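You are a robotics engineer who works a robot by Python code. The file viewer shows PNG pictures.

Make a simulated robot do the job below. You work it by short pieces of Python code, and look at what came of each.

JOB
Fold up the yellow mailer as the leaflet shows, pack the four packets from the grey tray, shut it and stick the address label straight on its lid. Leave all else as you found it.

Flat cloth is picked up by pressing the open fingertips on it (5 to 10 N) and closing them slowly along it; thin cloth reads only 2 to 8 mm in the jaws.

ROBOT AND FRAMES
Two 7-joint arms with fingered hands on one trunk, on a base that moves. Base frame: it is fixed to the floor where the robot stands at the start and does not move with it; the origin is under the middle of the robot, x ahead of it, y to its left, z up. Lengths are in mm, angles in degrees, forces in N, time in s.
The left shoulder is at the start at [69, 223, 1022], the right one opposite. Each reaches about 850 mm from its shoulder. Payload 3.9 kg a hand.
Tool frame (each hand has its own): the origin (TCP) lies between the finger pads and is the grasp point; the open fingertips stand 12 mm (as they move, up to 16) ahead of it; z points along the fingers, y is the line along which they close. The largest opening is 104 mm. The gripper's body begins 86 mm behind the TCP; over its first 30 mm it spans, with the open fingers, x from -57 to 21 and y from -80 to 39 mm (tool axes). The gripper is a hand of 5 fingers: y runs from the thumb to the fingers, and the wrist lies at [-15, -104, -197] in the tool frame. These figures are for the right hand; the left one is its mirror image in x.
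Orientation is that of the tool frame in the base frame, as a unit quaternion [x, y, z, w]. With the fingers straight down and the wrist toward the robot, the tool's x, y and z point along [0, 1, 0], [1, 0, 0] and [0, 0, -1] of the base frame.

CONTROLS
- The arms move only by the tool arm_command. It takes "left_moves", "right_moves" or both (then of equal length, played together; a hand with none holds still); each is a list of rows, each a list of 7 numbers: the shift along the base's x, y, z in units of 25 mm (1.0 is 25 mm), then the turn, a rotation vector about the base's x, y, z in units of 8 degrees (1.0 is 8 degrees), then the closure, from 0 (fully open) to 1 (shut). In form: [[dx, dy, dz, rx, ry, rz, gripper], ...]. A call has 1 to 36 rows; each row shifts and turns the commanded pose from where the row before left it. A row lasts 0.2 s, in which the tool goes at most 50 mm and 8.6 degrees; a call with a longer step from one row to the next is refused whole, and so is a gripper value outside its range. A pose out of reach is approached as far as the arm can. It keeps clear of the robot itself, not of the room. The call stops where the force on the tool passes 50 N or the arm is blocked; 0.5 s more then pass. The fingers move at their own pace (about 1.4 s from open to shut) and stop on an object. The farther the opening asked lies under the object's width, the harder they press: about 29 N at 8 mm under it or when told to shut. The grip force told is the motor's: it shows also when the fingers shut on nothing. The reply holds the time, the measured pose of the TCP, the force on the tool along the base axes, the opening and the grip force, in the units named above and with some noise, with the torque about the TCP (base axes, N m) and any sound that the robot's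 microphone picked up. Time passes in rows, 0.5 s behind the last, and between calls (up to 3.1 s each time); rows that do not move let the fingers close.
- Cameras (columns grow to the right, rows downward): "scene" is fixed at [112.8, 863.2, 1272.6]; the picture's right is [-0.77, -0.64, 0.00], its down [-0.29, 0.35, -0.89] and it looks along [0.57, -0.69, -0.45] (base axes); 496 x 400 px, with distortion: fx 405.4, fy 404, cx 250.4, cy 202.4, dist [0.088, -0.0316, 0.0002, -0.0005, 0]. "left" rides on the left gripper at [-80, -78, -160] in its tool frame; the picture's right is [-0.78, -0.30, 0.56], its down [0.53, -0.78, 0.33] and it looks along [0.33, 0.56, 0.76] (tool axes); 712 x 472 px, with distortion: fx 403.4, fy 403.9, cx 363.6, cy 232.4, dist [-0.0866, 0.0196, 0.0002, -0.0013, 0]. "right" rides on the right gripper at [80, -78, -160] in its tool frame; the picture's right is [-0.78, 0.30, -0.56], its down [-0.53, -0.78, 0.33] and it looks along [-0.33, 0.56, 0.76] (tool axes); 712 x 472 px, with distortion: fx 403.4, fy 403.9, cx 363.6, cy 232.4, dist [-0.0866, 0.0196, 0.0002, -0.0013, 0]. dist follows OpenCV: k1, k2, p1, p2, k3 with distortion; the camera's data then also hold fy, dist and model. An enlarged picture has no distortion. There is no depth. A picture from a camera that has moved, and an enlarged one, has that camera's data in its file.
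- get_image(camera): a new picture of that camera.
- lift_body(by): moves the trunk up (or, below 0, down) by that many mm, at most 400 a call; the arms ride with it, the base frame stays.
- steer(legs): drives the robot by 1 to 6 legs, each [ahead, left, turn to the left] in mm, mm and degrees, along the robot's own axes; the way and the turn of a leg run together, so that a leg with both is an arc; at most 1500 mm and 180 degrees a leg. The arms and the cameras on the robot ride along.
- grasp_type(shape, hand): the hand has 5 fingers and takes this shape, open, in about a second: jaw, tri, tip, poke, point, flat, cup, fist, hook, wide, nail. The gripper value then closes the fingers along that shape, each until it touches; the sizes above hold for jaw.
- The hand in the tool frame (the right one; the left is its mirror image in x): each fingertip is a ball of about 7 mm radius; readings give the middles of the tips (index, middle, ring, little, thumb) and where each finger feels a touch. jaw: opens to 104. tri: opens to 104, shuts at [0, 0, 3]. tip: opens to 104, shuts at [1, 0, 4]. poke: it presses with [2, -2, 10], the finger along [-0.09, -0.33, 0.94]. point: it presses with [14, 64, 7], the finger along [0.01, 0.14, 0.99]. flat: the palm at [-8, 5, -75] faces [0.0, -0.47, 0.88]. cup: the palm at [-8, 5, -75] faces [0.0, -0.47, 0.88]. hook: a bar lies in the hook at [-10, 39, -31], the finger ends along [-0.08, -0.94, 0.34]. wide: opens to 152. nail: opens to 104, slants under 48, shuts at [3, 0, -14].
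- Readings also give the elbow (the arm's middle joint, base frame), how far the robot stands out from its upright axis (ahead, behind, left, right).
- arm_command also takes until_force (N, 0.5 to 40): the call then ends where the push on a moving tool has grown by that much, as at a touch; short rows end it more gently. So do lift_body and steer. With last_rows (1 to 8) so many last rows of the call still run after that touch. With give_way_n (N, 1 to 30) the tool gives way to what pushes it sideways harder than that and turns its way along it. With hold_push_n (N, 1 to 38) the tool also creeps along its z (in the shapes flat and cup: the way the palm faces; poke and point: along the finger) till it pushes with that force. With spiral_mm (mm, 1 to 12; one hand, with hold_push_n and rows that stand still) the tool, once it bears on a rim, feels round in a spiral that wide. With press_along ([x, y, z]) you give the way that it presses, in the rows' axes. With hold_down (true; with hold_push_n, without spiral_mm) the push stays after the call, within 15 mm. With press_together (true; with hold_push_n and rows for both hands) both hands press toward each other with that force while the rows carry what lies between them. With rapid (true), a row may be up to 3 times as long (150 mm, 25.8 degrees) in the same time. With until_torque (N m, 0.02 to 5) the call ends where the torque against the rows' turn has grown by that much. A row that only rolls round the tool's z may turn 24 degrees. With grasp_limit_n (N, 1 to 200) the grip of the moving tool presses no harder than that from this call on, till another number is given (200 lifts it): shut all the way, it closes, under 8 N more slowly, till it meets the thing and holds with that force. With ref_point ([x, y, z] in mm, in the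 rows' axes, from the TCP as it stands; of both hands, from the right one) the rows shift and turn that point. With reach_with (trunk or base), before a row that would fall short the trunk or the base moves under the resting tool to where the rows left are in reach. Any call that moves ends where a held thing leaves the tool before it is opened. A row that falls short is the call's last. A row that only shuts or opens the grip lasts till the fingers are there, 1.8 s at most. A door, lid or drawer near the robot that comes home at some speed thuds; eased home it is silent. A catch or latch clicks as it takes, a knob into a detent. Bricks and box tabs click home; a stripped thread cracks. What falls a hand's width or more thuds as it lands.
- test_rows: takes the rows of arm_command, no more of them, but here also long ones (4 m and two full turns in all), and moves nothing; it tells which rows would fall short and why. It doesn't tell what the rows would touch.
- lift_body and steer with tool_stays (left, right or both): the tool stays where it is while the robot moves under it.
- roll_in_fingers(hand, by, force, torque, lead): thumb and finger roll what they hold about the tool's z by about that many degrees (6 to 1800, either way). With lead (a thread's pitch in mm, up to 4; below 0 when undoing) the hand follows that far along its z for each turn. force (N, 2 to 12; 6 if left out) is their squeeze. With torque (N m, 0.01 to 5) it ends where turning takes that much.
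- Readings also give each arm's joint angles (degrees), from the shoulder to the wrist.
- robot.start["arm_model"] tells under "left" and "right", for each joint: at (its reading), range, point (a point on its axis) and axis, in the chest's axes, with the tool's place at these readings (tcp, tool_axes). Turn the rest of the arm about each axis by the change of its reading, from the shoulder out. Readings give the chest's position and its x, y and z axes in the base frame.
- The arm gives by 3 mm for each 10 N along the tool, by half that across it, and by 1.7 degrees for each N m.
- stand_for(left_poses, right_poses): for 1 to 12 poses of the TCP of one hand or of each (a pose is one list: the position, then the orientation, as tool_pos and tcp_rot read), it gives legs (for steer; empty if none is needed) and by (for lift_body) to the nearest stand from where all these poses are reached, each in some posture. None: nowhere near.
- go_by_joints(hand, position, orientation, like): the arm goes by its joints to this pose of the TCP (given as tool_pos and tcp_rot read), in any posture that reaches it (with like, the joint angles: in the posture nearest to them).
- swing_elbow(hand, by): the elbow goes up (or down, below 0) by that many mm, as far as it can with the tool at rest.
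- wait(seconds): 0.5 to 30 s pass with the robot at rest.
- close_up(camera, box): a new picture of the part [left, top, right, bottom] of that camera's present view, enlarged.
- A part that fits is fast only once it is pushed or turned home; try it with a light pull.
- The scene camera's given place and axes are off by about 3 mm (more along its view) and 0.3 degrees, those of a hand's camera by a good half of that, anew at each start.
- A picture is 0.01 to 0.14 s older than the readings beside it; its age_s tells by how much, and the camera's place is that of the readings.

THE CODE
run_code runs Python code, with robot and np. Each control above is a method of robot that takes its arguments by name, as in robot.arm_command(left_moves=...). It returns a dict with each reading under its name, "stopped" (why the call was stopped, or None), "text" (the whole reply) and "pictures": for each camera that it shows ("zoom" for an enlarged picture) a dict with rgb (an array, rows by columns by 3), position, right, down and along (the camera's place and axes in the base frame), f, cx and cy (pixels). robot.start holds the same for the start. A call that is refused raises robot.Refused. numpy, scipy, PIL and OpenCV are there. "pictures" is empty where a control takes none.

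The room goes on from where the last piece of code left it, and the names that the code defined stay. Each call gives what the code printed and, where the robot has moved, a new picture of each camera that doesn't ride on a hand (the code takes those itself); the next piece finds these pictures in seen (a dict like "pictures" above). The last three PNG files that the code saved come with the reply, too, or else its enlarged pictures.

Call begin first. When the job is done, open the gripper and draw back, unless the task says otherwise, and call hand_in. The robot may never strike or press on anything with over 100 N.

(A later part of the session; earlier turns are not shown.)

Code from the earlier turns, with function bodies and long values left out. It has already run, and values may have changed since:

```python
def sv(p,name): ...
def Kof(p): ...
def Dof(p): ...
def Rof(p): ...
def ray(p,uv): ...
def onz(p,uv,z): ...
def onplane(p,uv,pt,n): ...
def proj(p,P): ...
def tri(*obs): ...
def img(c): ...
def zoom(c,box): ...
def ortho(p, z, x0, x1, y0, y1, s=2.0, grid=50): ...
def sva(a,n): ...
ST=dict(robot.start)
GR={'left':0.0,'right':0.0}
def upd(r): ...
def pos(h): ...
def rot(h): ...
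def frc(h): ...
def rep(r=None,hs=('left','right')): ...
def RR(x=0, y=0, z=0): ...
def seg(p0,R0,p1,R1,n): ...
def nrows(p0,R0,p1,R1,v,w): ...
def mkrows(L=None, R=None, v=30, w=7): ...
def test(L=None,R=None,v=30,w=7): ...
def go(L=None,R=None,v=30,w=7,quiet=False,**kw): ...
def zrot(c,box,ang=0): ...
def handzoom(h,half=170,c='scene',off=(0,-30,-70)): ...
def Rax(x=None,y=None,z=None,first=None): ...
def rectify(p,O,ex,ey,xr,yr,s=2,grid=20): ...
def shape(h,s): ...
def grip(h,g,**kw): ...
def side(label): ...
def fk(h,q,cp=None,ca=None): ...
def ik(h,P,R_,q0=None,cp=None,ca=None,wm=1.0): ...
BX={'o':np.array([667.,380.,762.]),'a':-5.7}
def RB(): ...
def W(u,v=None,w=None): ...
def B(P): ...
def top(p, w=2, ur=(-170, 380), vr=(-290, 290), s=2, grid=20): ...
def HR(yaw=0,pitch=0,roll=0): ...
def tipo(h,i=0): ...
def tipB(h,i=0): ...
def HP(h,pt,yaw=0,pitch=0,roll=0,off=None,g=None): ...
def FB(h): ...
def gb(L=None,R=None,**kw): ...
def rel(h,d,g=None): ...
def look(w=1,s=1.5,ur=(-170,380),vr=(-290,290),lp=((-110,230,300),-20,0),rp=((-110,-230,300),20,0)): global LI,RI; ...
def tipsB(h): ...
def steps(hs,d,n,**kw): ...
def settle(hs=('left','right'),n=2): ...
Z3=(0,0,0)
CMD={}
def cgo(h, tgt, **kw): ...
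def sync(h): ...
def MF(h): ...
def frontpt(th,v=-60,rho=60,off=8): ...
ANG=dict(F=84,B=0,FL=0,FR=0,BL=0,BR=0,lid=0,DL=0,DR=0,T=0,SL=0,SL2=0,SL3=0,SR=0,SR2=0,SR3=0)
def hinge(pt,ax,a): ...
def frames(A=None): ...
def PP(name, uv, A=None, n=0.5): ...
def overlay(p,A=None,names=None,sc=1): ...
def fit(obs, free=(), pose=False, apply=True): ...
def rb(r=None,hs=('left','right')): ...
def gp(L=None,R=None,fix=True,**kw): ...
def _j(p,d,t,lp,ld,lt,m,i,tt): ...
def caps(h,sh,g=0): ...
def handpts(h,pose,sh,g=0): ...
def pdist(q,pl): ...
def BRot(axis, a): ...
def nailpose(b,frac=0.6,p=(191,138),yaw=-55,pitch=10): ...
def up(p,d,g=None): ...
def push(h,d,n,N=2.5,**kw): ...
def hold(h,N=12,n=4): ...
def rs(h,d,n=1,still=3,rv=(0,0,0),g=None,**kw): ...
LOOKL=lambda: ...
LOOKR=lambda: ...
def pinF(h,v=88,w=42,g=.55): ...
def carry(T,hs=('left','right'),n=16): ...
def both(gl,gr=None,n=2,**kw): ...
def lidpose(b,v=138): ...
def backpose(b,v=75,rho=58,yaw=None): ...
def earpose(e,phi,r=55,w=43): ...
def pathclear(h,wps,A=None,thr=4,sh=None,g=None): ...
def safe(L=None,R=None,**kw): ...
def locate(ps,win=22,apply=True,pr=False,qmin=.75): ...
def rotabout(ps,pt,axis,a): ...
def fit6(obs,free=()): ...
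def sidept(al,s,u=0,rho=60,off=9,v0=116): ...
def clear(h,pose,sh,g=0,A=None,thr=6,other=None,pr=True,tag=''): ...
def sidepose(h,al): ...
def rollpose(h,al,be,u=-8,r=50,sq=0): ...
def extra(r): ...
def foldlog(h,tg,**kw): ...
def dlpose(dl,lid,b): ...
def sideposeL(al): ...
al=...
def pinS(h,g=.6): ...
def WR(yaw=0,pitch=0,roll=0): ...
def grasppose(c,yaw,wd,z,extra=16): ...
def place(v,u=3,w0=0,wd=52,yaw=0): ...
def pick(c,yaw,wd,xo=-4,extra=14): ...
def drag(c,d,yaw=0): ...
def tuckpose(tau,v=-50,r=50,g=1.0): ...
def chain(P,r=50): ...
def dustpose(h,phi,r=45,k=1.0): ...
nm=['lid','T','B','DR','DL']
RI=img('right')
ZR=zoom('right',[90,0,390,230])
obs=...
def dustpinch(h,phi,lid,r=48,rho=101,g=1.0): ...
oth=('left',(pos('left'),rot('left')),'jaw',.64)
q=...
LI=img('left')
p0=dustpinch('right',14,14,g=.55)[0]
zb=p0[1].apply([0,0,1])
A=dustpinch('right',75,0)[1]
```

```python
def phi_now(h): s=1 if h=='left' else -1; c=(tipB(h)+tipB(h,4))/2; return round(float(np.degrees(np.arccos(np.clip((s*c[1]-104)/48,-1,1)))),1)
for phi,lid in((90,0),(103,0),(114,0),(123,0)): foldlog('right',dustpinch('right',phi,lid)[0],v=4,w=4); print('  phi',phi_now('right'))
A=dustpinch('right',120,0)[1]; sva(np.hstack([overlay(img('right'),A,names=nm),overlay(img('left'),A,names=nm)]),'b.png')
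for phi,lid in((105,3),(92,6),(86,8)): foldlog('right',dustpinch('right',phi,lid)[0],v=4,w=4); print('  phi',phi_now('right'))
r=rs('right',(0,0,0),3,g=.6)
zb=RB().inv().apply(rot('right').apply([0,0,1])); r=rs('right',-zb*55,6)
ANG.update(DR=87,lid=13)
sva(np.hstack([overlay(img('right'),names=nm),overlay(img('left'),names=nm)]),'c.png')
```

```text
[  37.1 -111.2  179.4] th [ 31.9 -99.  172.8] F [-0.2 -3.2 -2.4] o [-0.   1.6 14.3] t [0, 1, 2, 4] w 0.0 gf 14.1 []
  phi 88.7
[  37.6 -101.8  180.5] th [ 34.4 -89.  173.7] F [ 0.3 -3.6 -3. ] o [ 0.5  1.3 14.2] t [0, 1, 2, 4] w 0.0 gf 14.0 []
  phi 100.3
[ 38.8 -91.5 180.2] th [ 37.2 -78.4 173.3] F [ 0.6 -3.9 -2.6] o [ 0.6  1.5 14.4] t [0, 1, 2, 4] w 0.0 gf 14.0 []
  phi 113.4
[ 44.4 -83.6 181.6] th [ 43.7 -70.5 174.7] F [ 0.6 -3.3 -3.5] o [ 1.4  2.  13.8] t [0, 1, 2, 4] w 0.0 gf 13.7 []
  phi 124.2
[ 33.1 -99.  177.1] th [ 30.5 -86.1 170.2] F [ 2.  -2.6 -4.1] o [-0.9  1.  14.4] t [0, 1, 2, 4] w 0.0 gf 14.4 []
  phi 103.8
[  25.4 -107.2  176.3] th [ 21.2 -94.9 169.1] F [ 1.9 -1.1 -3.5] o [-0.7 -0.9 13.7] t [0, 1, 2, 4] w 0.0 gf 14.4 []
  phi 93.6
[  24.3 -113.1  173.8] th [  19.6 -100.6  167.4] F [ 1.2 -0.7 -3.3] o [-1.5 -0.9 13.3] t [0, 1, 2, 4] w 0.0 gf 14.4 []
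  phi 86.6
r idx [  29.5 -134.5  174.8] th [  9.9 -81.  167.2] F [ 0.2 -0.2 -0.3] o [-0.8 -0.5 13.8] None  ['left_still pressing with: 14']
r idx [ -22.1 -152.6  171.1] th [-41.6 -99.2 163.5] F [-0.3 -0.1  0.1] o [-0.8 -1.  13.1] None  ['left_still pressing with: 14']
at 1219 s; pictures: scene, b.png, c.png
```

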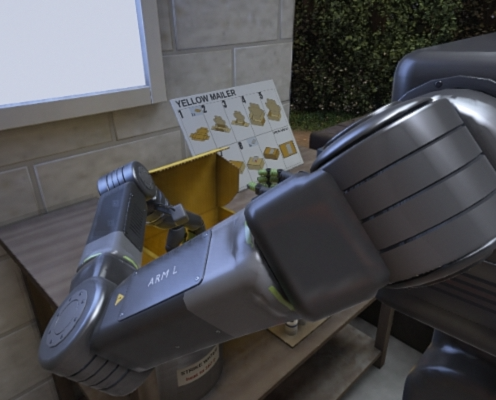

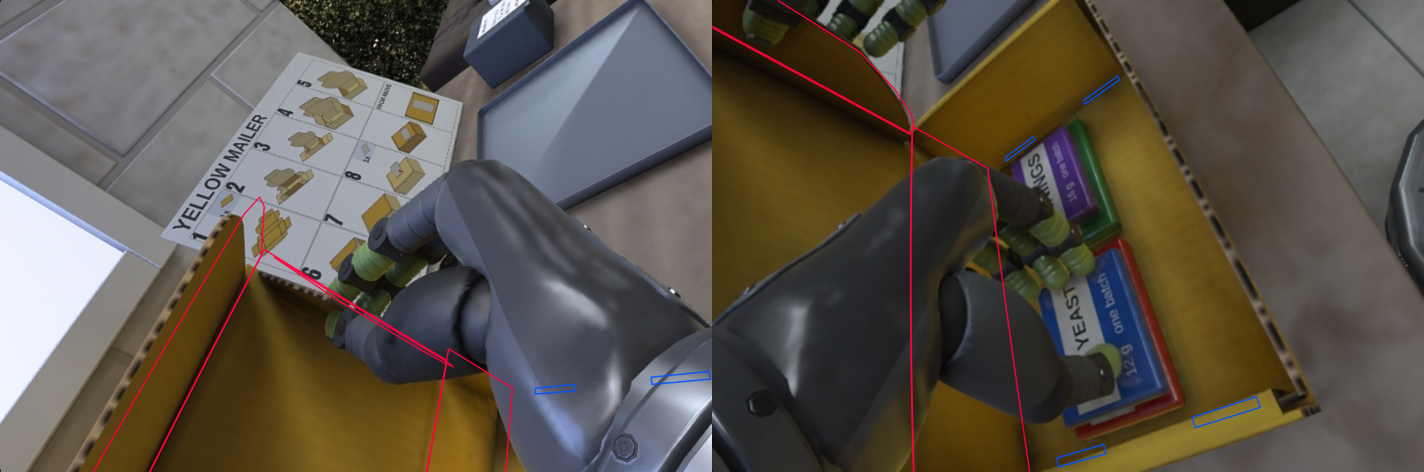

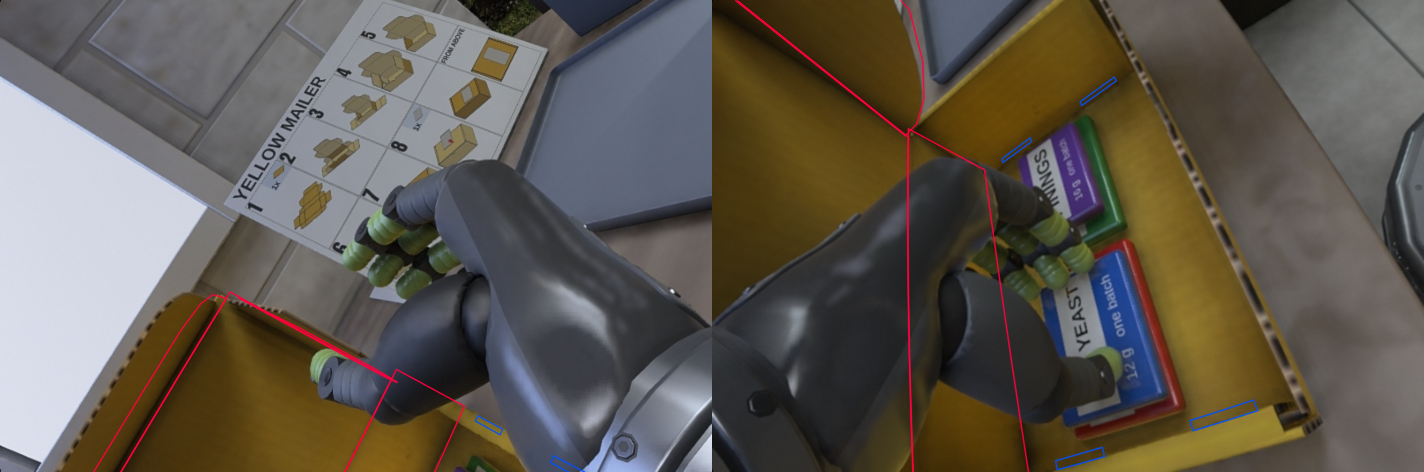

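```python
safe(R=[rel('right',(-50,-80,20)),HP('right',(-120,-220,200),35,10,off=Z3)])
for i in range(2):
    r=gb(L=(W(-8,49,110),None,None),v=10)
    if not r['stopped']: break
gp(L=[rel('left',(-50,0,30)),rel('left',(-80,100,70)),HP('left',(-120,220,200),-35,10,off=Z3)])
LI=img('left');RI=img('right'); al=nm+['F','SR','SL','SR2','SL2']; sva(overlay(LI,names=al),'a.png'); sva(overlay(RI,names=al),'b.png')
```

```text
right hand would fall short: row 17, 18, 19, 20, 21, 22 (row 17: joint 5 at its end (1 is at the shoulder); short by 2.0 mm and 6.0 degrees; another posture of the arm reaches the last pose; with reach_with the robot looks for a place from which the rows are in reach)
right fingertips at the last pose, as now bent (base frame): [[535.0, 181.0, 962.0], [543.0, 166.0, 962.0], [552.0, 151.0, 965.0], [559.0, 138.0, 978.0], [489.0, 146.0, 953.0]]
Traceback (most recent call last):
  File "code112", line 2, in <module>
    safe(R=[rel('right',(-50,-80,20)),HP('right',(-120,-220,200),35,10,off=Z3)])
    ~~~~^^^^^^^^^^^^^^^^^^^^^^^^^^^^^^^^^^^^^^^^^^^^^^^^^^^^^^^^^^^^^^^^^^^^^^^^
  File "code55", line 20, in safe
    if 'every row is in reach' not in t: print(t); raise RuntimeError('reach')
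                                                   ^^^^^^^^^^^^^^^^^^^^^^^^^^^
RuntimeError: reach
at 1219 s; pictures: scene
```

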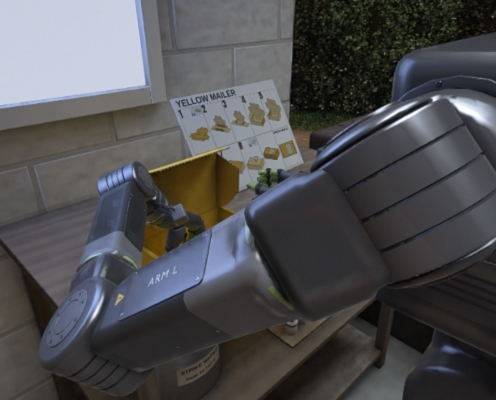

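```python
print(ST['right_joint angles'])
safe(R=rel('right',(-40,-130,30)))
tg=HP('right',(-110,-230,200),35,10,off=Z3)
wp=[(W(0,-270,200),p0[1],None),HP('right',(-20,-280,200),60,20,off=Z3),tg]
t=test(R=wp)
if 'every row is in reach' in t['text']: safe(R=wp)
```

```text
[11.6, 24.4, -53.3, 114.7, 109.5, 73.9, -6.8]
  > left_still pressing with: 14
  > left_touch: [[-9.8, 27.3, 12.1], -, -, -, [-3.9, -30.2, 11.1]]
  right idx [ -62.  -282.8  199.8] th [ -81.5 -229.3  192.3] F [-0.2  0.1  0. ] w 40.0 q [0, 50, -42, 130, 118, 72, 3]
every row is in reach
right fingertips at the last pose, as now bent (base frame): [[543.0, 171.0, 964.0], [552.0, 156.0, 964.0], [560.0, 142.0, 967.0], [568.0, 129.0, 980.0], [498.0, 137.0, 955.0]]
  > left_still pressing with: 14
  > left_touch: [-, -, -, -, [-4.0, -29.6, 12.3]]
  right idx [ -91.5 -207.6  200.1] th [-133.9 -245.1  190.4] F [-0.1 -0.2 -0.4] w 40.0 q [20, 57, -8, 135, 64, -74, 11]
at 1231 s; pictures: scene
```

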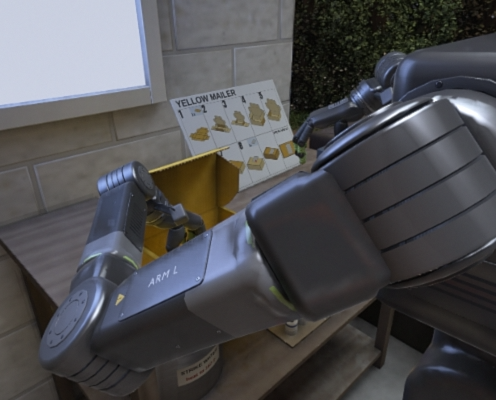

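```python
for i in range(2):
    r=gb(L=(W(-4,49,45),None,None),v=6)
    if not r['stopped']: break
safe(L=[(W(-35,49,65),None,None),(W(-45,49,97),None,None),(W(-100,120,110),None,None),HP('left',(-110,230,200),-35,10,off=Z3)])
LI=img('left');RI=img('right'); al=nm+['F','SR','SL','SR2','SL2']; sva(overlay(LI,names=al),'a.png'); sva(overlay(RI,names=al),'b.png')
```

```text
left idx [-9.2 25.  32.8] th [-9.1 78.1 33.4] F [-0.5  0.1  0.5] w 36.5 q [50, 24, -49, 81, 74, -74, -47]
  left idx [-91.5 209.7 201.2] th [-131.3  244.   192.7] F [ 0.  -0.4  0.7] w 36.5 q [22, 71, -15, 134, 69, -60, 15]
at 1237 s; pictures: scene, a.png, b.png
```

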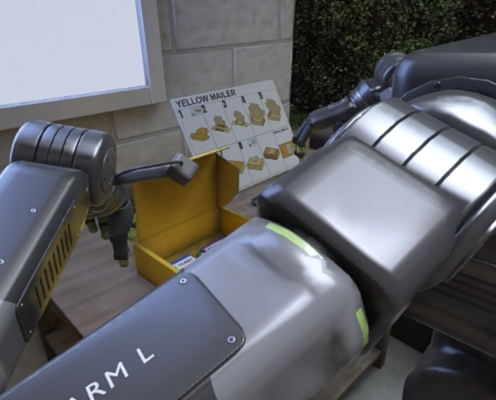

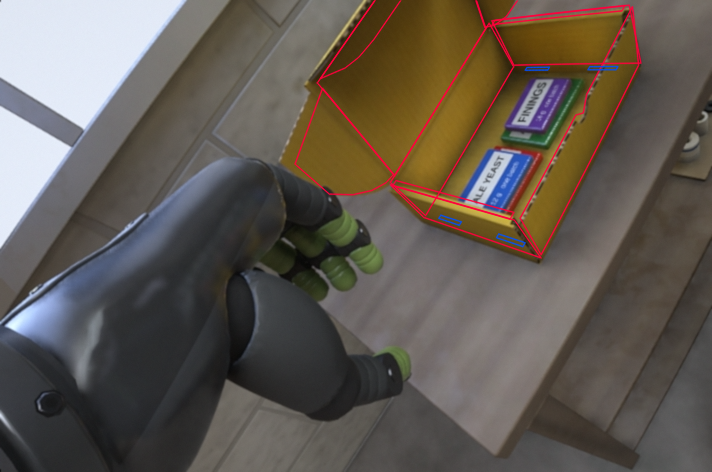

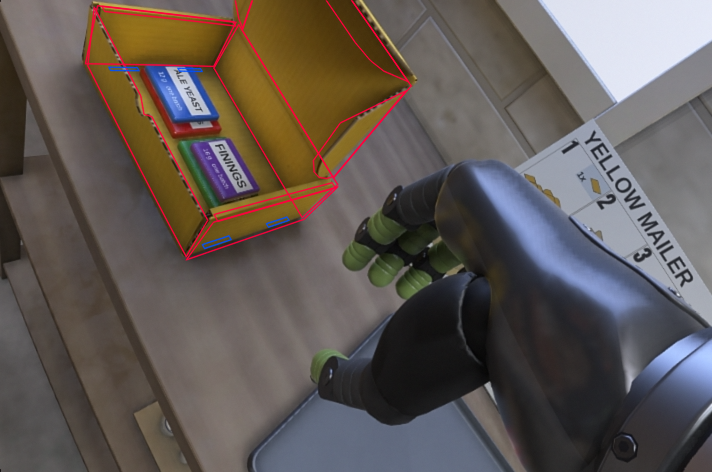

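```python
ANG.update(lid=9,T=60,DL=-3)
ZR=zoom('right',[70,0,350,270]); ZL=zoom('left',[380,0,660,270])
sva(np.hstack([top(ZR,13,(-100,100),(-130,130),2.6,10),top(ZL,13,(-100,100),(-130,130),2.6,10)]),'a.png')
sva(np.hstack([top(ZR,73,(-100,100),(-130,130),2.6,10),top(ZL,73,(-100,100),(-130,130),2.6,10)]),'b.png')
```

```text
at 1237 s; pictures: a.png, b.png
```

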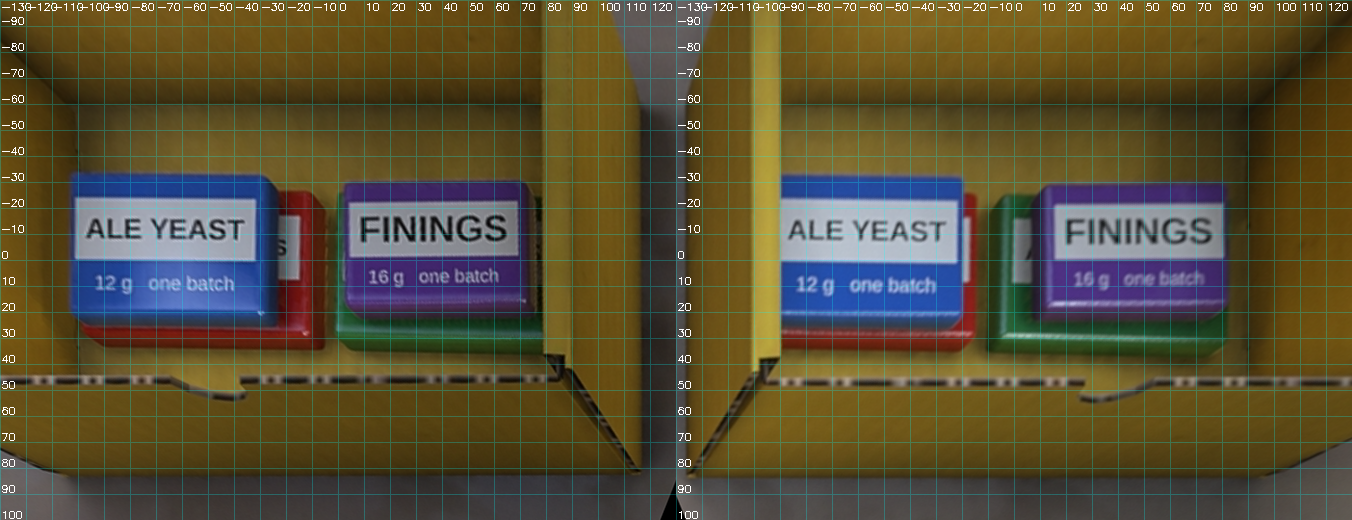

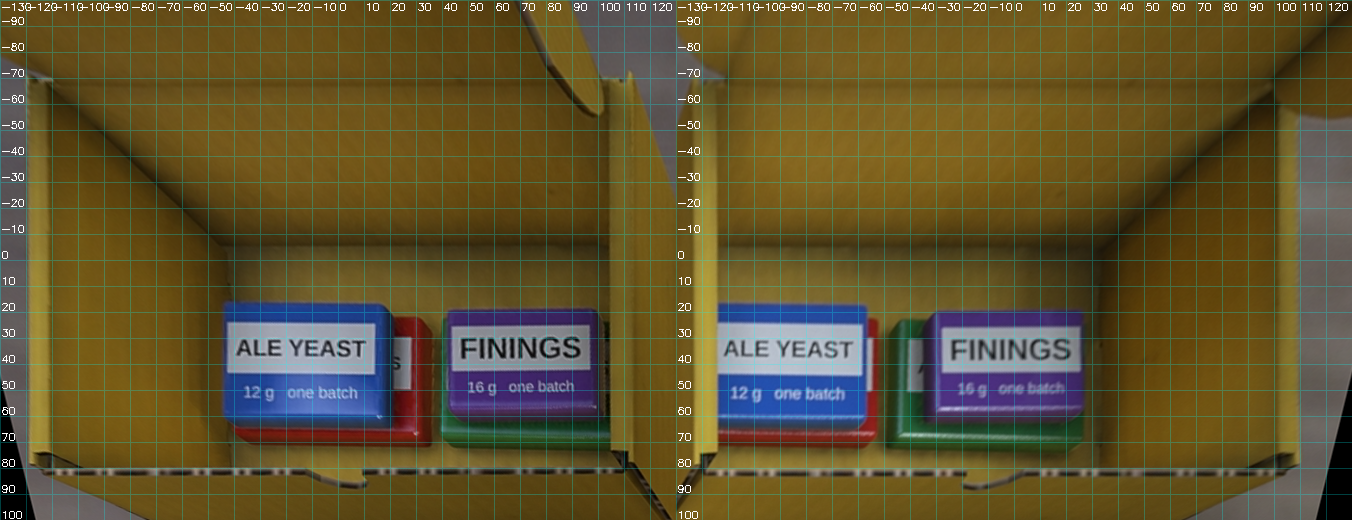

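```python
BX['o']=W(-5.5,5,0); ANG.update(F=87,B=91,lid=5,DR=85)
sva(np.hstack([overlay(ZL,names=al),overlay(ZR,names=al)]),'a.png')
holdR=HP('right',(4,-42,36),42,0,off=Z3,g=.8); 
clear('right',holdR,'jaw',.8,thr=10); print(ik('right',holdR[0],holdR[1]))
def dustpinch(h,phi,lid,r=48,rho=101,g=1.0,ph=None):
    s=1 if h=='left' else -1; c='DL' if s==1 else 'DR'
    A={c:phi,'lid':lid}; ph=np.interp(phi,[-5,30,75],[5,32,60]) if ph is None else ph
    T_=frames({c:ph,'lid':lid})[c][:3,:3]; z=-T_@np.array([0,s,0.]); y=-T_@np.array([0,0,1.]); R_=RB()*Rax(y=y,z=z)
    if g>=1: pt=PP(c,(144.5+rho,s*(104+r)),A,.3); off=[0,0,3]
    else: pt=PP(c,(144.5+rho,s*(104+r)),A,-8.3); off=[0,59-52*g,3.5]
    return (W(pt)-R_.apply(off),R_,g),A
oth=('right',holdR,'jaw',.8); q=None
for phi,lid,g in((-3,5,1),(15,2,1),(30,0,1),(50,-3,1),(75,-4,1),(80,-4,.65),(100,-4,.65),(124,-4,.65)):
    ps,A=dustpinch('left',phi,lid,g=g); o=clear('left',ps,'jaw',g,A,other=oth,pr=False); s=ik('left',ps[0],ps[1],q); q=s[0]; print(phi,o,q,round(s[1],1),clear('right',holdR,'jaw',.8,A,pr=False))
```

```text
right jaw | lid:palm 5i, DR:palm -6i
(array([ 36.1,  14.8, -38.5,  94.7,  33.4, -74.2,  -0.4]), np.float64(0.004873865659302238), np.float64(37.847438190391614))
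-3 ['DL:idx2 -3o'] [ 21.6  28.6 -12.3  81.9 120.5 -39.5  -0.3] 0.0 ['lid:palm 5i', 'DR:palm -6i']
15 ['DL:idx2 -3o'] [ 12.9  31.  -14.9  96.6 105.2 -17.   17.4] 0.0 ['DR:palm -3i']
30 ['DL:idx2 -3o'] [  5.1   8.6   1.7 106.2  59.3 -26.4  42.8] 0.0 ['DR:palm -2i']
50 ['DL:mid2 -3o'] [  1.1  -4.5   2.  113.8  23.4 -26.8  64.3] 0.0 ['DR:palm 1i']
75 ['DL:mid2 -3o'] [ -1.2  -5.8 -12.3 115.6 -40.9 -30.4 120.6] 0.0 ['DR:palm 2i']
80 ['DL:mid2 0o'] [ -2.   -3.4 -17.6 116.8 -48.  -34.1 128.4] 0.0 ['DR:palm 2i']
100 ['DL:mid2 0o'] [ -1.5  -3.2 -21.  116.2 -52.4 -36.5 132.4] 0.0 ['DR:palm 2i']
124 ['DL:mid2 -0o'] [  0.5  -3.2 -24.7 113.9 -56.4 -39.3 136.3] 0.0 ['DR:palm 2i']
at 1237 s; pictures: a.png
```

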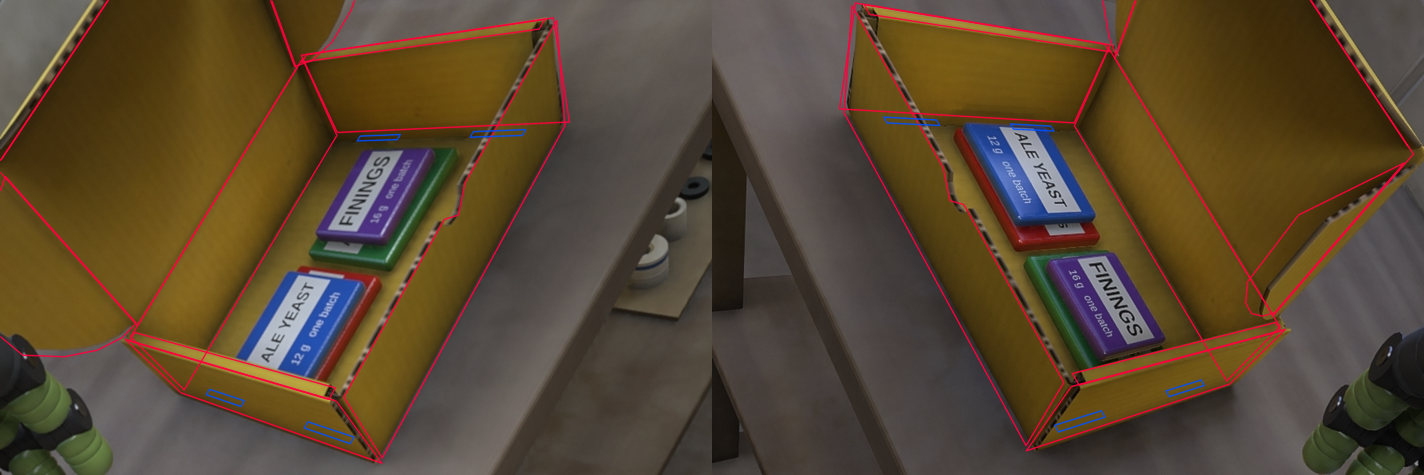

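```python
ANG['DR']=80; ANG['lid']=4
for yaw,pt,v in((35,0,-32),(30,0,-36),(35,10,-36),(40,12,-34),(45,15,-32)):
    hr=HP('right',(5,v,32),yaw,pt,0,off=(0,0,3),g=.9); o=clear('right',hr,'jaw',.9,thr=8,pr=False)
    o2=[clear('left',dustpinch('left',phi,-4,g=g)[0],'jaw',g,dustpinch('left',phi,-4,g=g)[1],other=('right',hr,'jaw',.9),pr=False)[1:] for phi,g in((75,1),(124,.65))]
    P,r_,N=handpts('right',hr,'jaw',.9); print(yaw,pt,v,o,o2,[ (n,P[[i for i,x in enumerate(N) if x==n][-1]]) for n in('idx2','mid2','ring2','th2')])
```

```text
35 0 -32 ['lid:palm 8i'] [[], []] [('idx2', array([ 10.4, -20.9,  31.5])), ('mid2', array([ 20.1, -34.8,  30.5])), ('ring2', array([ 30.7, -48.2,  35.5])), ('th2', array([ -5., -39.,  32.]))]
30 0 -36 [] [[], ['HAND wrist-cam 22']] [('idx2', array([ 11.3, -25.4,  31.5])), ('mid2', array([ 19.8, -40.2,  30.5])), ('ring2', array([ 29.2, -54.4,  35.5])), ('th2', array([ -5.6, -42.1,  32. ]))]
35 10 -36 [] [[], []] [('idx2', array([ 10.3, -25. ,  33.4])), ('mid2', array([ 20.2, -38.8,  32.4])), ('ring2', array([ 30. , -52.6,  37.5])), ('th2', array([ -4.9, -42.9,  29.9]))]
40 12 -34 ['DR:palm 7i'] [[], []] [('idx2', array([  9.3, -22.6,  33.7])), ('mid2', array([ 20.4, -35.5,  32.8])), ('ring2', array([ 31.2, -48.5,  37.9])), ('th2', array([ -4.2, -41.7,  29.5]))]
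45 15 -32 ['DR:palm 4i'] [[], []] [('idx2', array([  8.2, -20.3,  34.3])), ('mid2', array([ 20.4, -32.2,  33.3])), ('ring2', array([ 32.2, -44.4,  38.4])), ('th2', array([ -3.4, -40.4,  28.8]))]
at 1237 s; pictures: none, as the robot has not moved
```

```python
holdR=HP('right',(4,-35,31),33,3,0,off=(0,0,3),g=.9)
safe(R=[up(holdR,(-110,-60,110),.9),up(holdR,(-40,0,65),.9),up(holdR,(-15,0,45),.9),up(holdR,12,.9)])
r=gb(R=rel('right',(0,0,-25)),v=2.5,until_force=3); hold('right',16)
p0=dustpinch('left',-3,4)[0]; p0=(p0[0],p0[1],.55); zb=p0[1].apply([0,0,1])
wp=[HP('left',(-20,280,200),-60,20,off=Z3,g=.55),(p0[0]-zb*90+[0,0,10],p0[1],.55),(p0[0]-zb*40,p0[1],.55),p0]
t=test(L=wp+[dustpinch('left',p,-2,g=g)[0] for p,g in((30,1),(75,1),(124,.65))],v=40,w=8)
safe(L=wp,v=20)
sva(np.hstack([overlay(img('left'),names=nm),overlay(img('right'),names=nm)]),'a.png')
```

```text
right idx [ 11.8 -23.2  43.9] th [ -6.1 -42.2  43.2] F [ 0.3  0.  -0.5] w 10.6 q [39, 19, -47, 100, 28, -71, 18]
  > right_touch: [-, -, -, -, [2.8, -17.6, 13.4]]
  > stopped in row 8 (right hand): the force on the tool changed by as much as was asked; the commanded pose now lies on the row's line, as far along as the tool got
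  right idx [ 10.9 -23.6  33.4] th [ -7.  -42.6  32.6] F [-0.6 -0.4  0.7] w 8.6 q [38, 19, -48, 99, 28, -70, 18]
  > right_still pressing with: 16
  > right_touch: [-, -, -, -, [3.5, -16.2, 12.2]]
  right idx [ 12.2 -23.   31. ] th [ -5.7 -42.   30.2] F [-3.  -1.4 14.8] w 10.8 q [38, 19, -48, 98, 28, -69, 18]
every row is in reach
left fingertips at the last pose, as now bent (base frame): [[679.0, 460.0, 940.0], [678.0, 459.0, 923.0], [675.0, 462.0, 907.0], [666.0, 472.0, 892.0], [648.0, 417.0, 934.0]]
  > right_still pressing with: 16
  > right_touch: [-, -, -, -, [4.7, -16.1, 11.9]]
  left idx [ 97.7 153.2 181. ] th [ 37.1 148.2 169.6] F [-0.   0.4  0.1] w 45.7 q [23, 32, -18, 82, 126, -36, -2]
at 1251 s; pictures: scene, a.png
```

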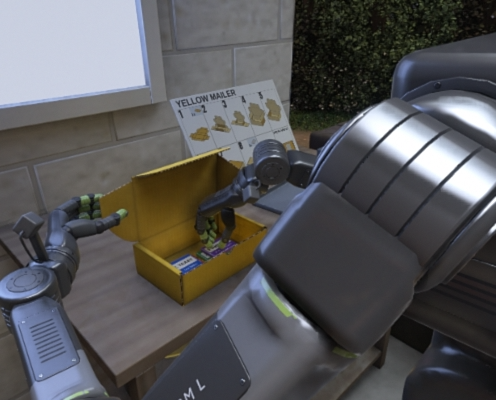

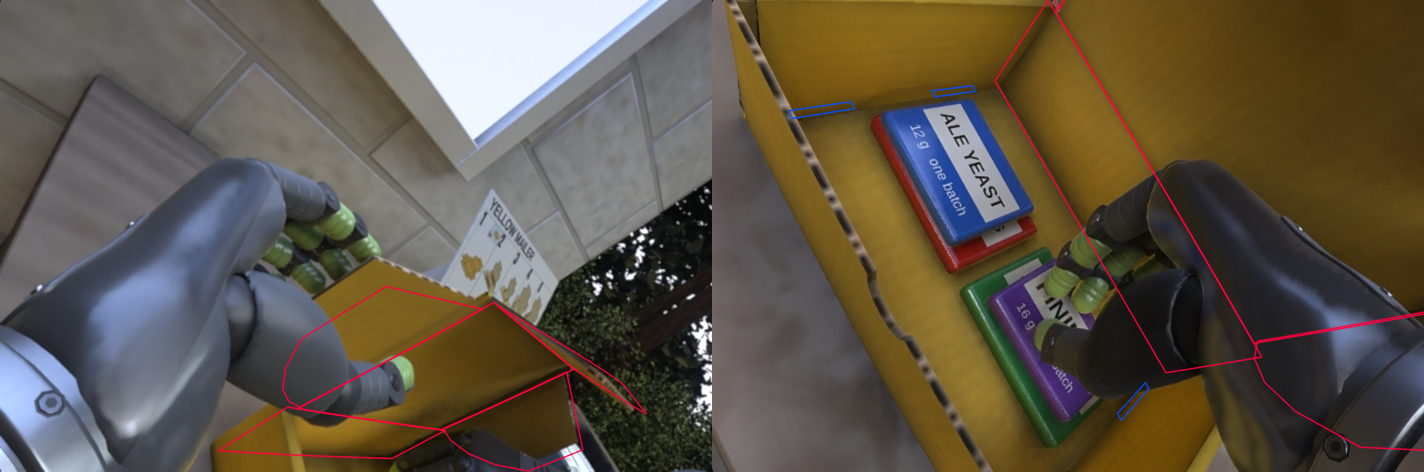

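```python
r=rs('left',(0,0,0),4,g=1.0,grasp_limit_n=14); print(ST['left_gripper_width'],ST['left_gripper_force'])
for phi,lid in((12,2),(28,0),(45,-2),(60,-4),(75,-4)): foldlog('left',dustpinch('left',phi,lid)[0],v=4,w=4); print('  phi',phi_now('left'))
A=dustpinch('left',75,-4)[1]; sva(np.hstack([overlay(img('left'),A,names=nm),overlay(img('right'),A,names=nm)]),'b.png')
```

```text
l idx [ 78.2 154.4 178.9] th [ 65.1 156.6 173.3] F [0.5 0.5 0.3] o [-1.8 -1.  17.5] [[-4.8, 4.8, 2.9], [12.0, 5.8, 2.2], [28.2, 5.9, -1.5], None, [-2.2, 3.0, 0.6]]  ['right_still pressing with: 16']
9.3 13.8
[ 66.1 155.1 178.5] th [ 53.4 154.6 173.5] F [0.6 2.5 0.6] o [-1.3 -0.9 14.9] t [0, 1, 2, 4] w 6.9 gf 13.7 []
  phi 0.0
[ 58.4 153.3 176.5] th [ 46.  149.9 172.1] F [ 0.6  3.4 -0.1] o [-1.1 -1.4 14.7] t [0, 1, 2, 4] w 7.9 gf 13.9 []
  phi 7.3
[ 48.5 147.1 177.3] th [ 36.9 141.5 173.1] F [ 0.5  4.5 -0.2] o [-0.8 -1.9 15.1] t [0, 1, 2, 4] w 7.9 gf 14.2 []
  phi 32.9
[ 42.3 139.4 176.1] th [ 31.5 131.9 172.4] F [ 0.8  4.  -0.9] o [-0.6 -1.8 14.9] t [0, 1, 2, 4] w 7.2 gf 14.2 []
  phi 48.8
[ 36.1 128.2 178.3] th [ 26.1 118.8 175.3] F [0.3 3.4 0. ] o [-0.1 -1.5 15.1] t [0, 1, 2, 4] w 5.9 gf 14.1 []
  phi 66.1
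at 1261 s; pictures: scene, b.png
```

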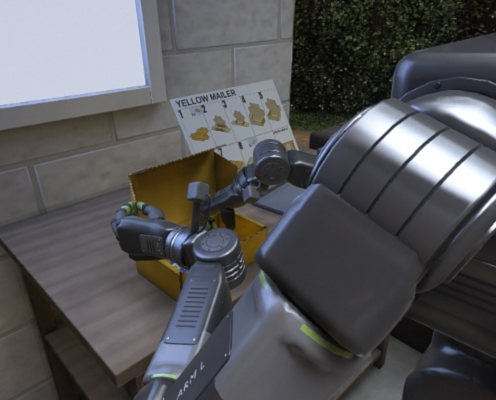

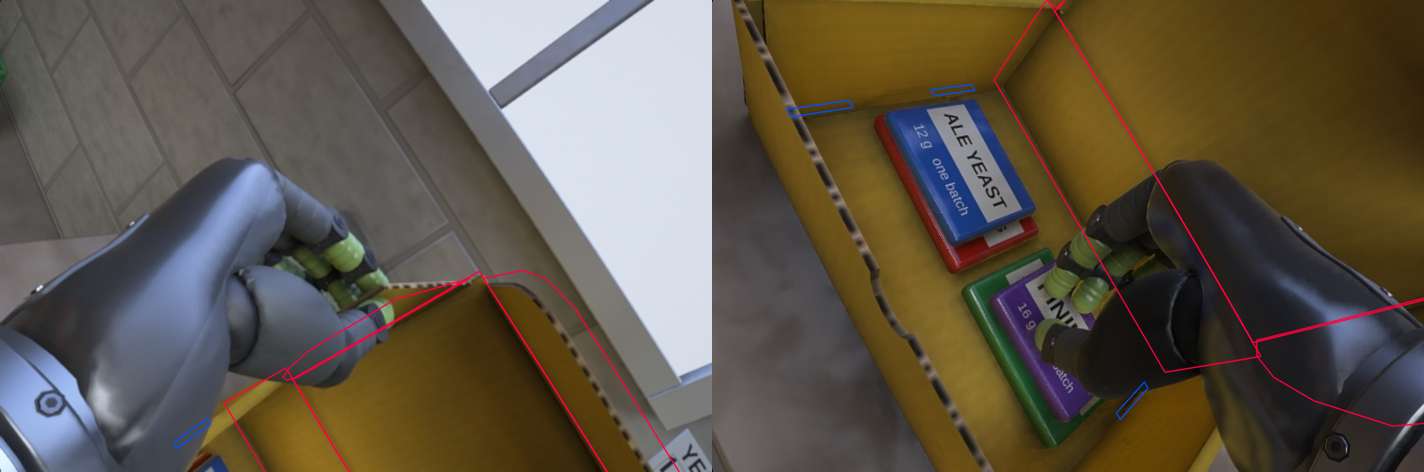

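```python
import inspect
print(ANG, BX)
print(pos('left'), pos('right'), GR)
pl=img('left'); pr=img('right'); ps=img('scene')
sv(pl,'l.png'); sv(pr,'r.png'); sv(ps,'s.png')
```

```text
{'F': 87, 'B': 91, 'FL': 90, 'FR': 90, 'BL': 90, 'BR': 90, 'lid': 4, 'DL': -3, 'DR': 80, 'T': 60, 'SL': 90, 'SL2': 90, 'SL3': 90, 'SR': 90, 'SR2': 90, 'SR3': 90} {'o': array([642.9, 377.4, 762. ]), 'a': -4.0}
[678.8 496.9 936. ] [646.7 341.1 796. ] {'left': 1.0, 'right': 0.9}
at 1261 s; pictures: l.png, r.png, s.png
```

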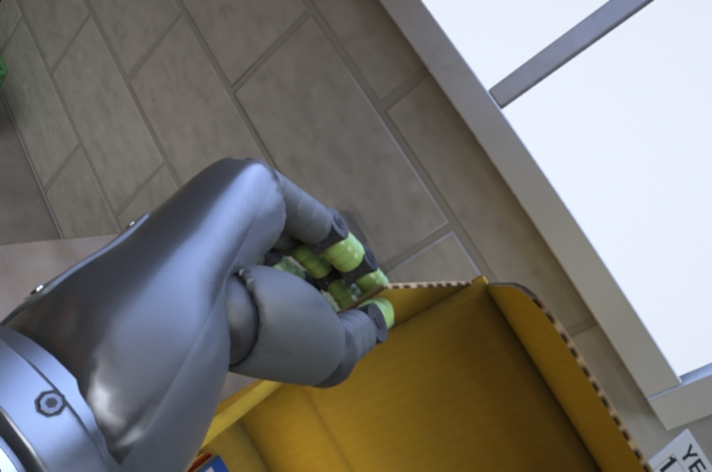

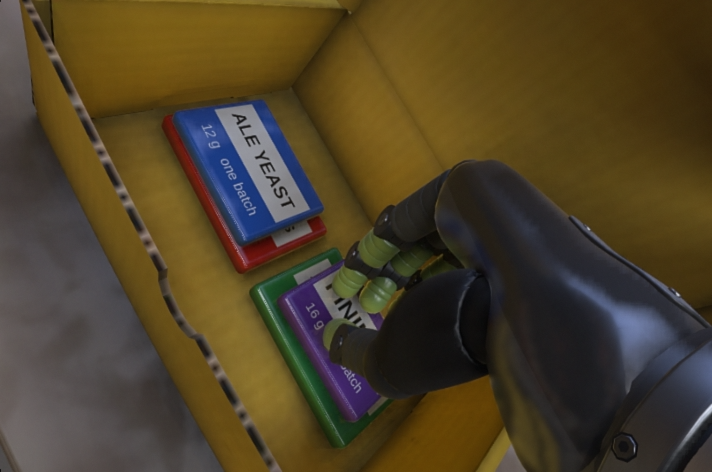

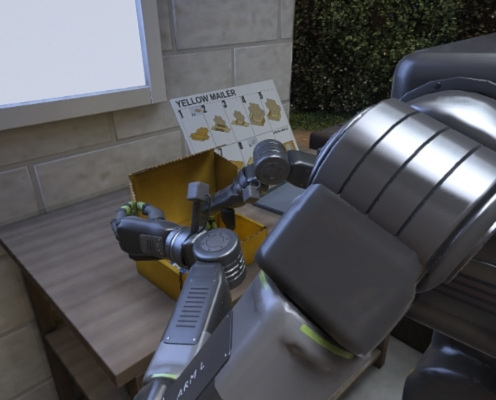

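```python
print(tipB('left'),tipB('left',4), CMD['left'][0])
for phi in (80,92,104):
    r=foldlog('left',dustpinch('left',phi,-4,g=.65)[0],v=4,w=4)
    if r['stopped']: break
pl=img('left'); sva(overlay(pl,{'DL':100,'lid':-4},['lid','DL','T']),'l.png'); pr=img('right'); sv(pr,'r.png')
```

```text
[ 36.1 128.2 178.3] [ 26.1 118.8 175.3] [680.2 493.2 936.4]
[ 33.4 122.8 179.5] th [  6.2  78.5 174.2] F [-0.1  1.5  0.1] o [-0.2 -1.7 14.9] t [0, 1] w 37.1 gf 0.1 []
[ 28.7 113.7 179.1] th [  2.5  69.7 174.6] F [-0.1  2.   0. ] o [-0.1 -1.9 17.1] t [0, 1] w 37.6 gf 0.1 []
[ 28.9 103.5 180.1] th [  2.5  59.5 175.5] F [ 0.3  1.7 -0.4] o [-0.2 -2.1 15.9] t [0, 1] w 37.1 gf 0.1 []
at 1267 s; pictures: scene, l.png, r.png
```

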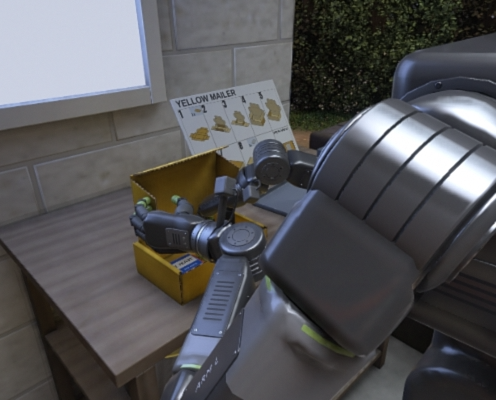

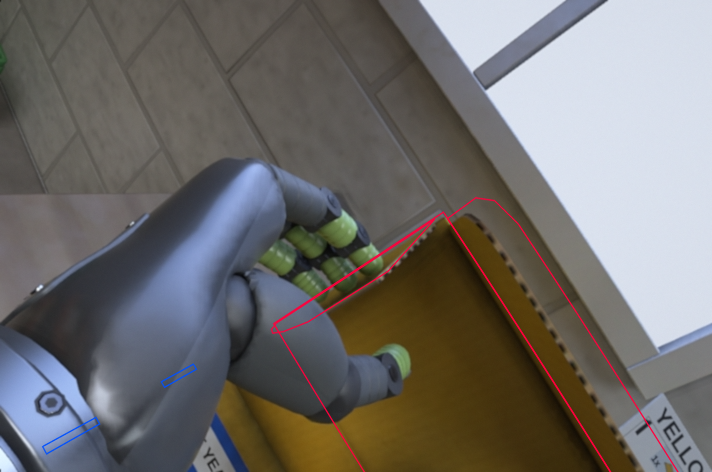

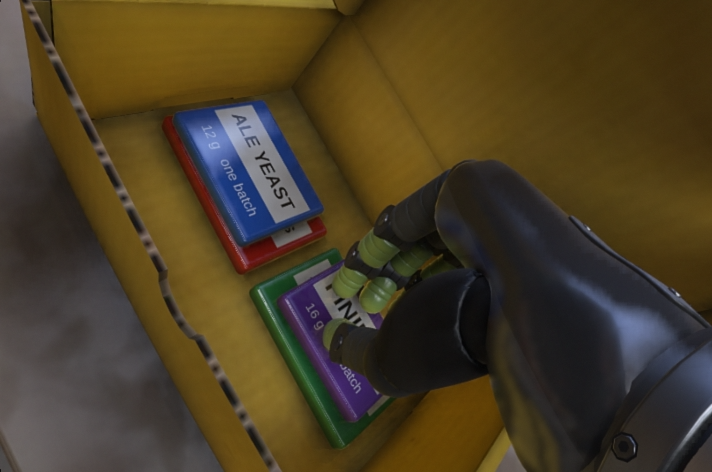

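```python
for phi in (116,126,134):
    r=foldlog('left',dustpinch('left',phi,-4,g=.65)[0],v=4,w=4)
    if r['stopped']: break
pl=img('left'); sva(overlay(pl,{'DL':130,'lid':-4},['lid','DL','T']),'l.png'); pr=img('right'); sv(pr,'r.png')
```

```text
[ 31.3  92.2 179.3] th [  5.1  48.3 174.7] F [-0.2  2.2  0.5] o [ 0.2 -1.7 16.2] t [0, 1] w 37.1 gf 0.0 []
[ 33.   85.3 179.4] th [  6.8  41.4 174.8] F [-0.5  2.2  0. ] o [-0.2 -1.8 16.1] t [1] w 37.8 gf 0.1 []
[ 36.1  78.8 179.4] th [  9.9  34.7 174.8] F [-0.4  2.  -0.3] o [ 0.  -2.3 16. ] t [1] w 37.7 gf 0.1 []
at 1272 s; pictures: scene, l.png, r.png
```

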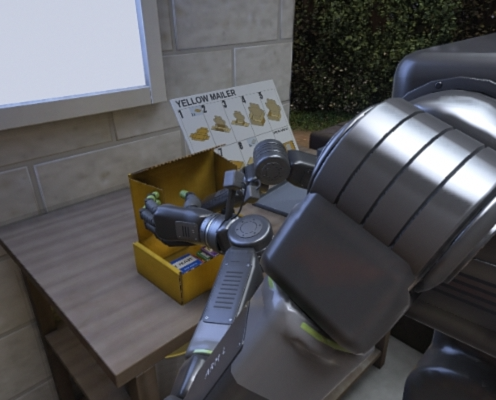

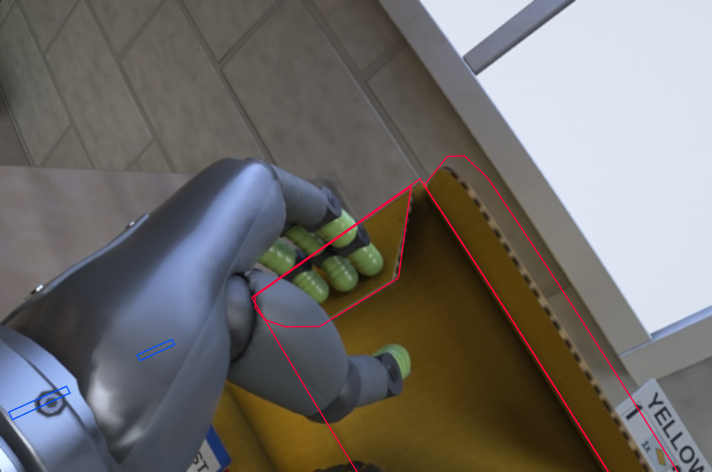

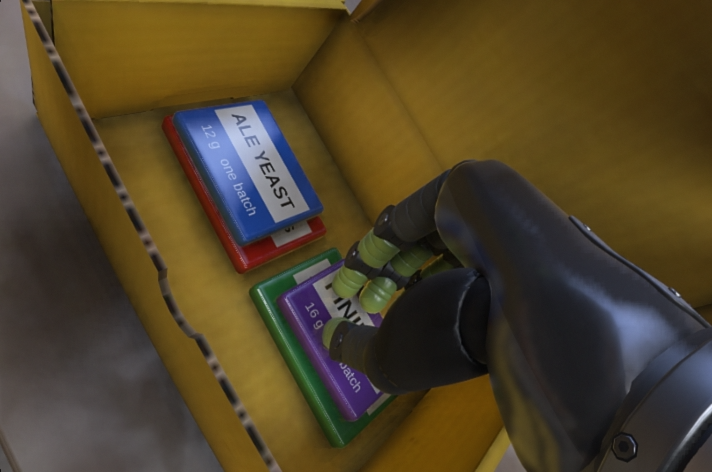

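```python
for phi in (116,104,96,88):
    r=foldlog('left',dustpinch('left',phi,-4,g=.65)[0],v=5,w=5)
    if r['stopped']: break
pl=img('left'); sva(overlay(pl,{'DL':90,'lid':-2},['lid','DL','T']),'l.png'); pr=img('right'); sv(pr,'r.png')
```

```text
[ 30.8  93.5 179.3] th [  4.4  49.5 174.7] F [-0.6  0.7 -0.2] o [ 0.1 -1.6 16.1] t [1] w 36.8 gf 0.0 []
[ 30.2 102.8 177.5] th [  3.9  58.8 172.9] F [-0.5  0.5  0. ] o [-0.2 -1.  15.6] t [1] w 36.8 gf 0.0 []
[ 30.  109.2 178.5] th [  3.7  65.2 173.9] F [-0.1  0.2 -0.1] o [-0.2 -1.6 16.6] t [] w 36.8 gf 0.1 []
[ 32.4 115.9 179.4] th [  6.1  71.9 174.8] F [ 0.3 -0.  -0.1] o [ 0.  -1.3 16.1] t [] w 36.8 gf 0.0 []
at 1277 s; pictures: scene, l.png, r.png
```

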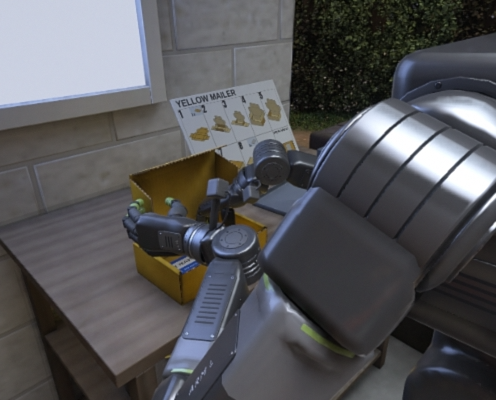

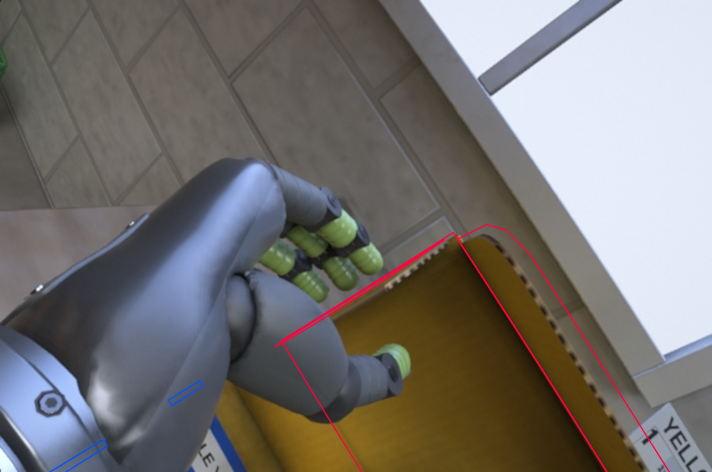

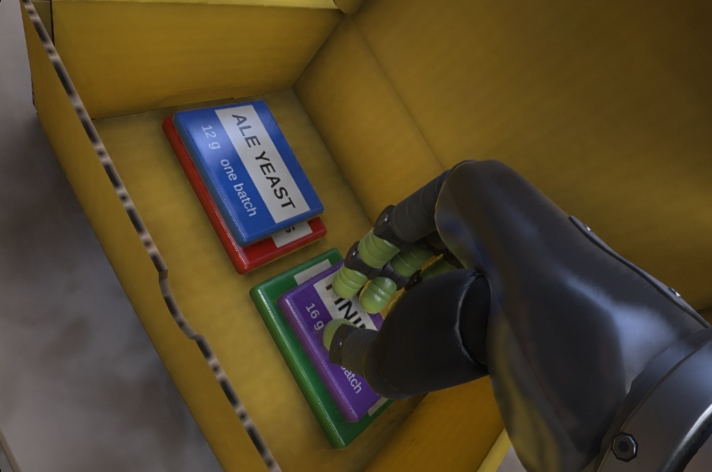

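```python
ANG.update(DL=94,lid=-1)
P0,R0=pos('left'),rot('left')
zt=R0.apply([0,0,1]); print(RB().inv().apply(zt))
d=RB().apply([-70,15,10])
tg=(P0+d,R0,.65)
print(pathclear('left',tg))
gp(L=tg)
pl=img('left'); sva(overlay(pl,None,['lid','DL','T','DR']),'l.png')
print(ST['left_joint_angles'] if 'left_joint_angles' in ST else [k for k in ST])
```

```text
[ 0.9 -0.5 -0. ]
True
  > right_still pressing with: 16
  > right_touch: [-, -, -, -, [3.8, -16.0, 12.8]]
  left idx [-39.4 130.1 190.6] th [-65.6  86.1 186.1] F [-0.2  0.2  0. ] w 36.8 q [13, 34, -54, 130, 126, 73, -17]
['stopped', 'text', 'time', 'left_tool_pos', 'left_tcp_rot', 'left_contact_force', 'left_torque', 'left_gripper_width', 'left_gripper_force', 'left_shape', 'left_fingertips', 'left_joint angles', 'left_elbow', 'right_tool_pos', 'right_tcp_rot', 'right_contact_force', 'right_torque', 'right_gripper_width', 'right_gripper_force', 'right_shape', 'right_fingertips', 'right_joint angles', 'right_elbow', 'trunk travel left (down, up)', 'robot x, y, heading', 'stands out', 'chest position', 'chest axes', 'pictures', 'arm_model', "right joints allow a turn about the tool's z of", "left joints allow a turn about the tool's z of", 'left_mean force', 'right_mean force', 'stopped in row 13 (left hand)', 'stopped in row 13 (right hand)', 'stopped in row 10 (left hand)', 'stopped in row 10 (right hand)', 'stopped in row 6 (left hand)', 'stopped in row 6 (right hand)', 'stopped in row 9 (left hand)', 'right hand out of reach, approached as far as the arm can', 'stopped in row 7 (right hand)', 'stopped in row 7 (left hand)', 'right_still pressing with', 'left_still pressing with', 'heard', 'stopped in row 3 (left hand)', 'stopped in row 9 (right hand)', 'right_touch', 'stopped in row 8 (right hand)']
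at 1280 s; pictures: scene, l.png
```

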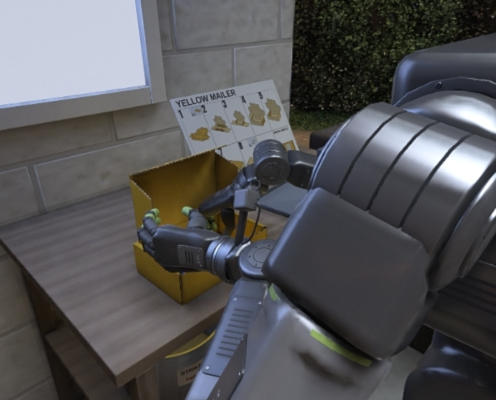

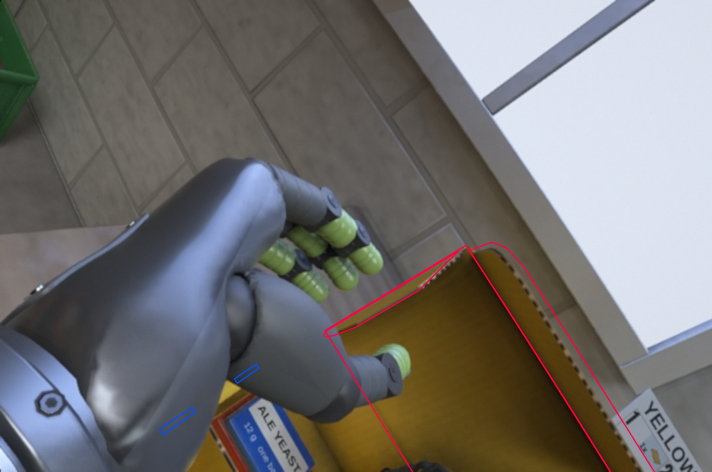

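```python
Rr=rot('right'); print((RB().inv()*Rr).as_matrix().round(2), B(pos('right')), ST['right_joint angles'])
p1=(pos('right')+RB().apply([0,0,15]),Rr,.9)
p2=(pos('right')+RB().apply([-25,0,50]),Rr,.9)
p3=(pos('right')+RB().apply([-70,-10,110]),Rr,.9)
p4=(pos('right')+RB().apply([-110,-30,130]),Rr,.9)
for p in (p1,p2,p3,p4): clear('right',p,'jaw',.9,thr=15,other=('left',(pos('left'),rot('left')),'jaw',.65) if False else None)
```

```text
[[-0.5  0.8  0.1]
 [ 0.8  0.5  0. ]
 [-0.   0.1 -1. ]] [  6.2 -35.5  34.1] [38.3, 19.1, -47.5, 98.1, 27.7, -69.2, 17.6]
 right jaw | DR:palm 14i
 right jaw | 
 right jaw | 
 right jaw |
at 1280 s; pictures: none, as the robot has not moved
```

```python
r=gb(R=[p1,p2,p3,p4]); 
if r['stopped']: r=gb(R=[p2,p3,p4])
settle(['right'])
pr=img('right'); sva(overlay(pr,None,['lid','DL','T','DR','F']),'r.png')
pl=img('left'); sva(overlay(pl,None,['lid','DL','T','DR','F']),'l.png')
```

```text
right idx [-98.4 -53.3 153.6] th [-116.5  -73.1  152. ] F [-0.5 -0.   0.5] w 10.4 q [39, 26, -42, 131, 34, -96, 29]
at 1283 s; pictures: scene, r.png, l.png
```

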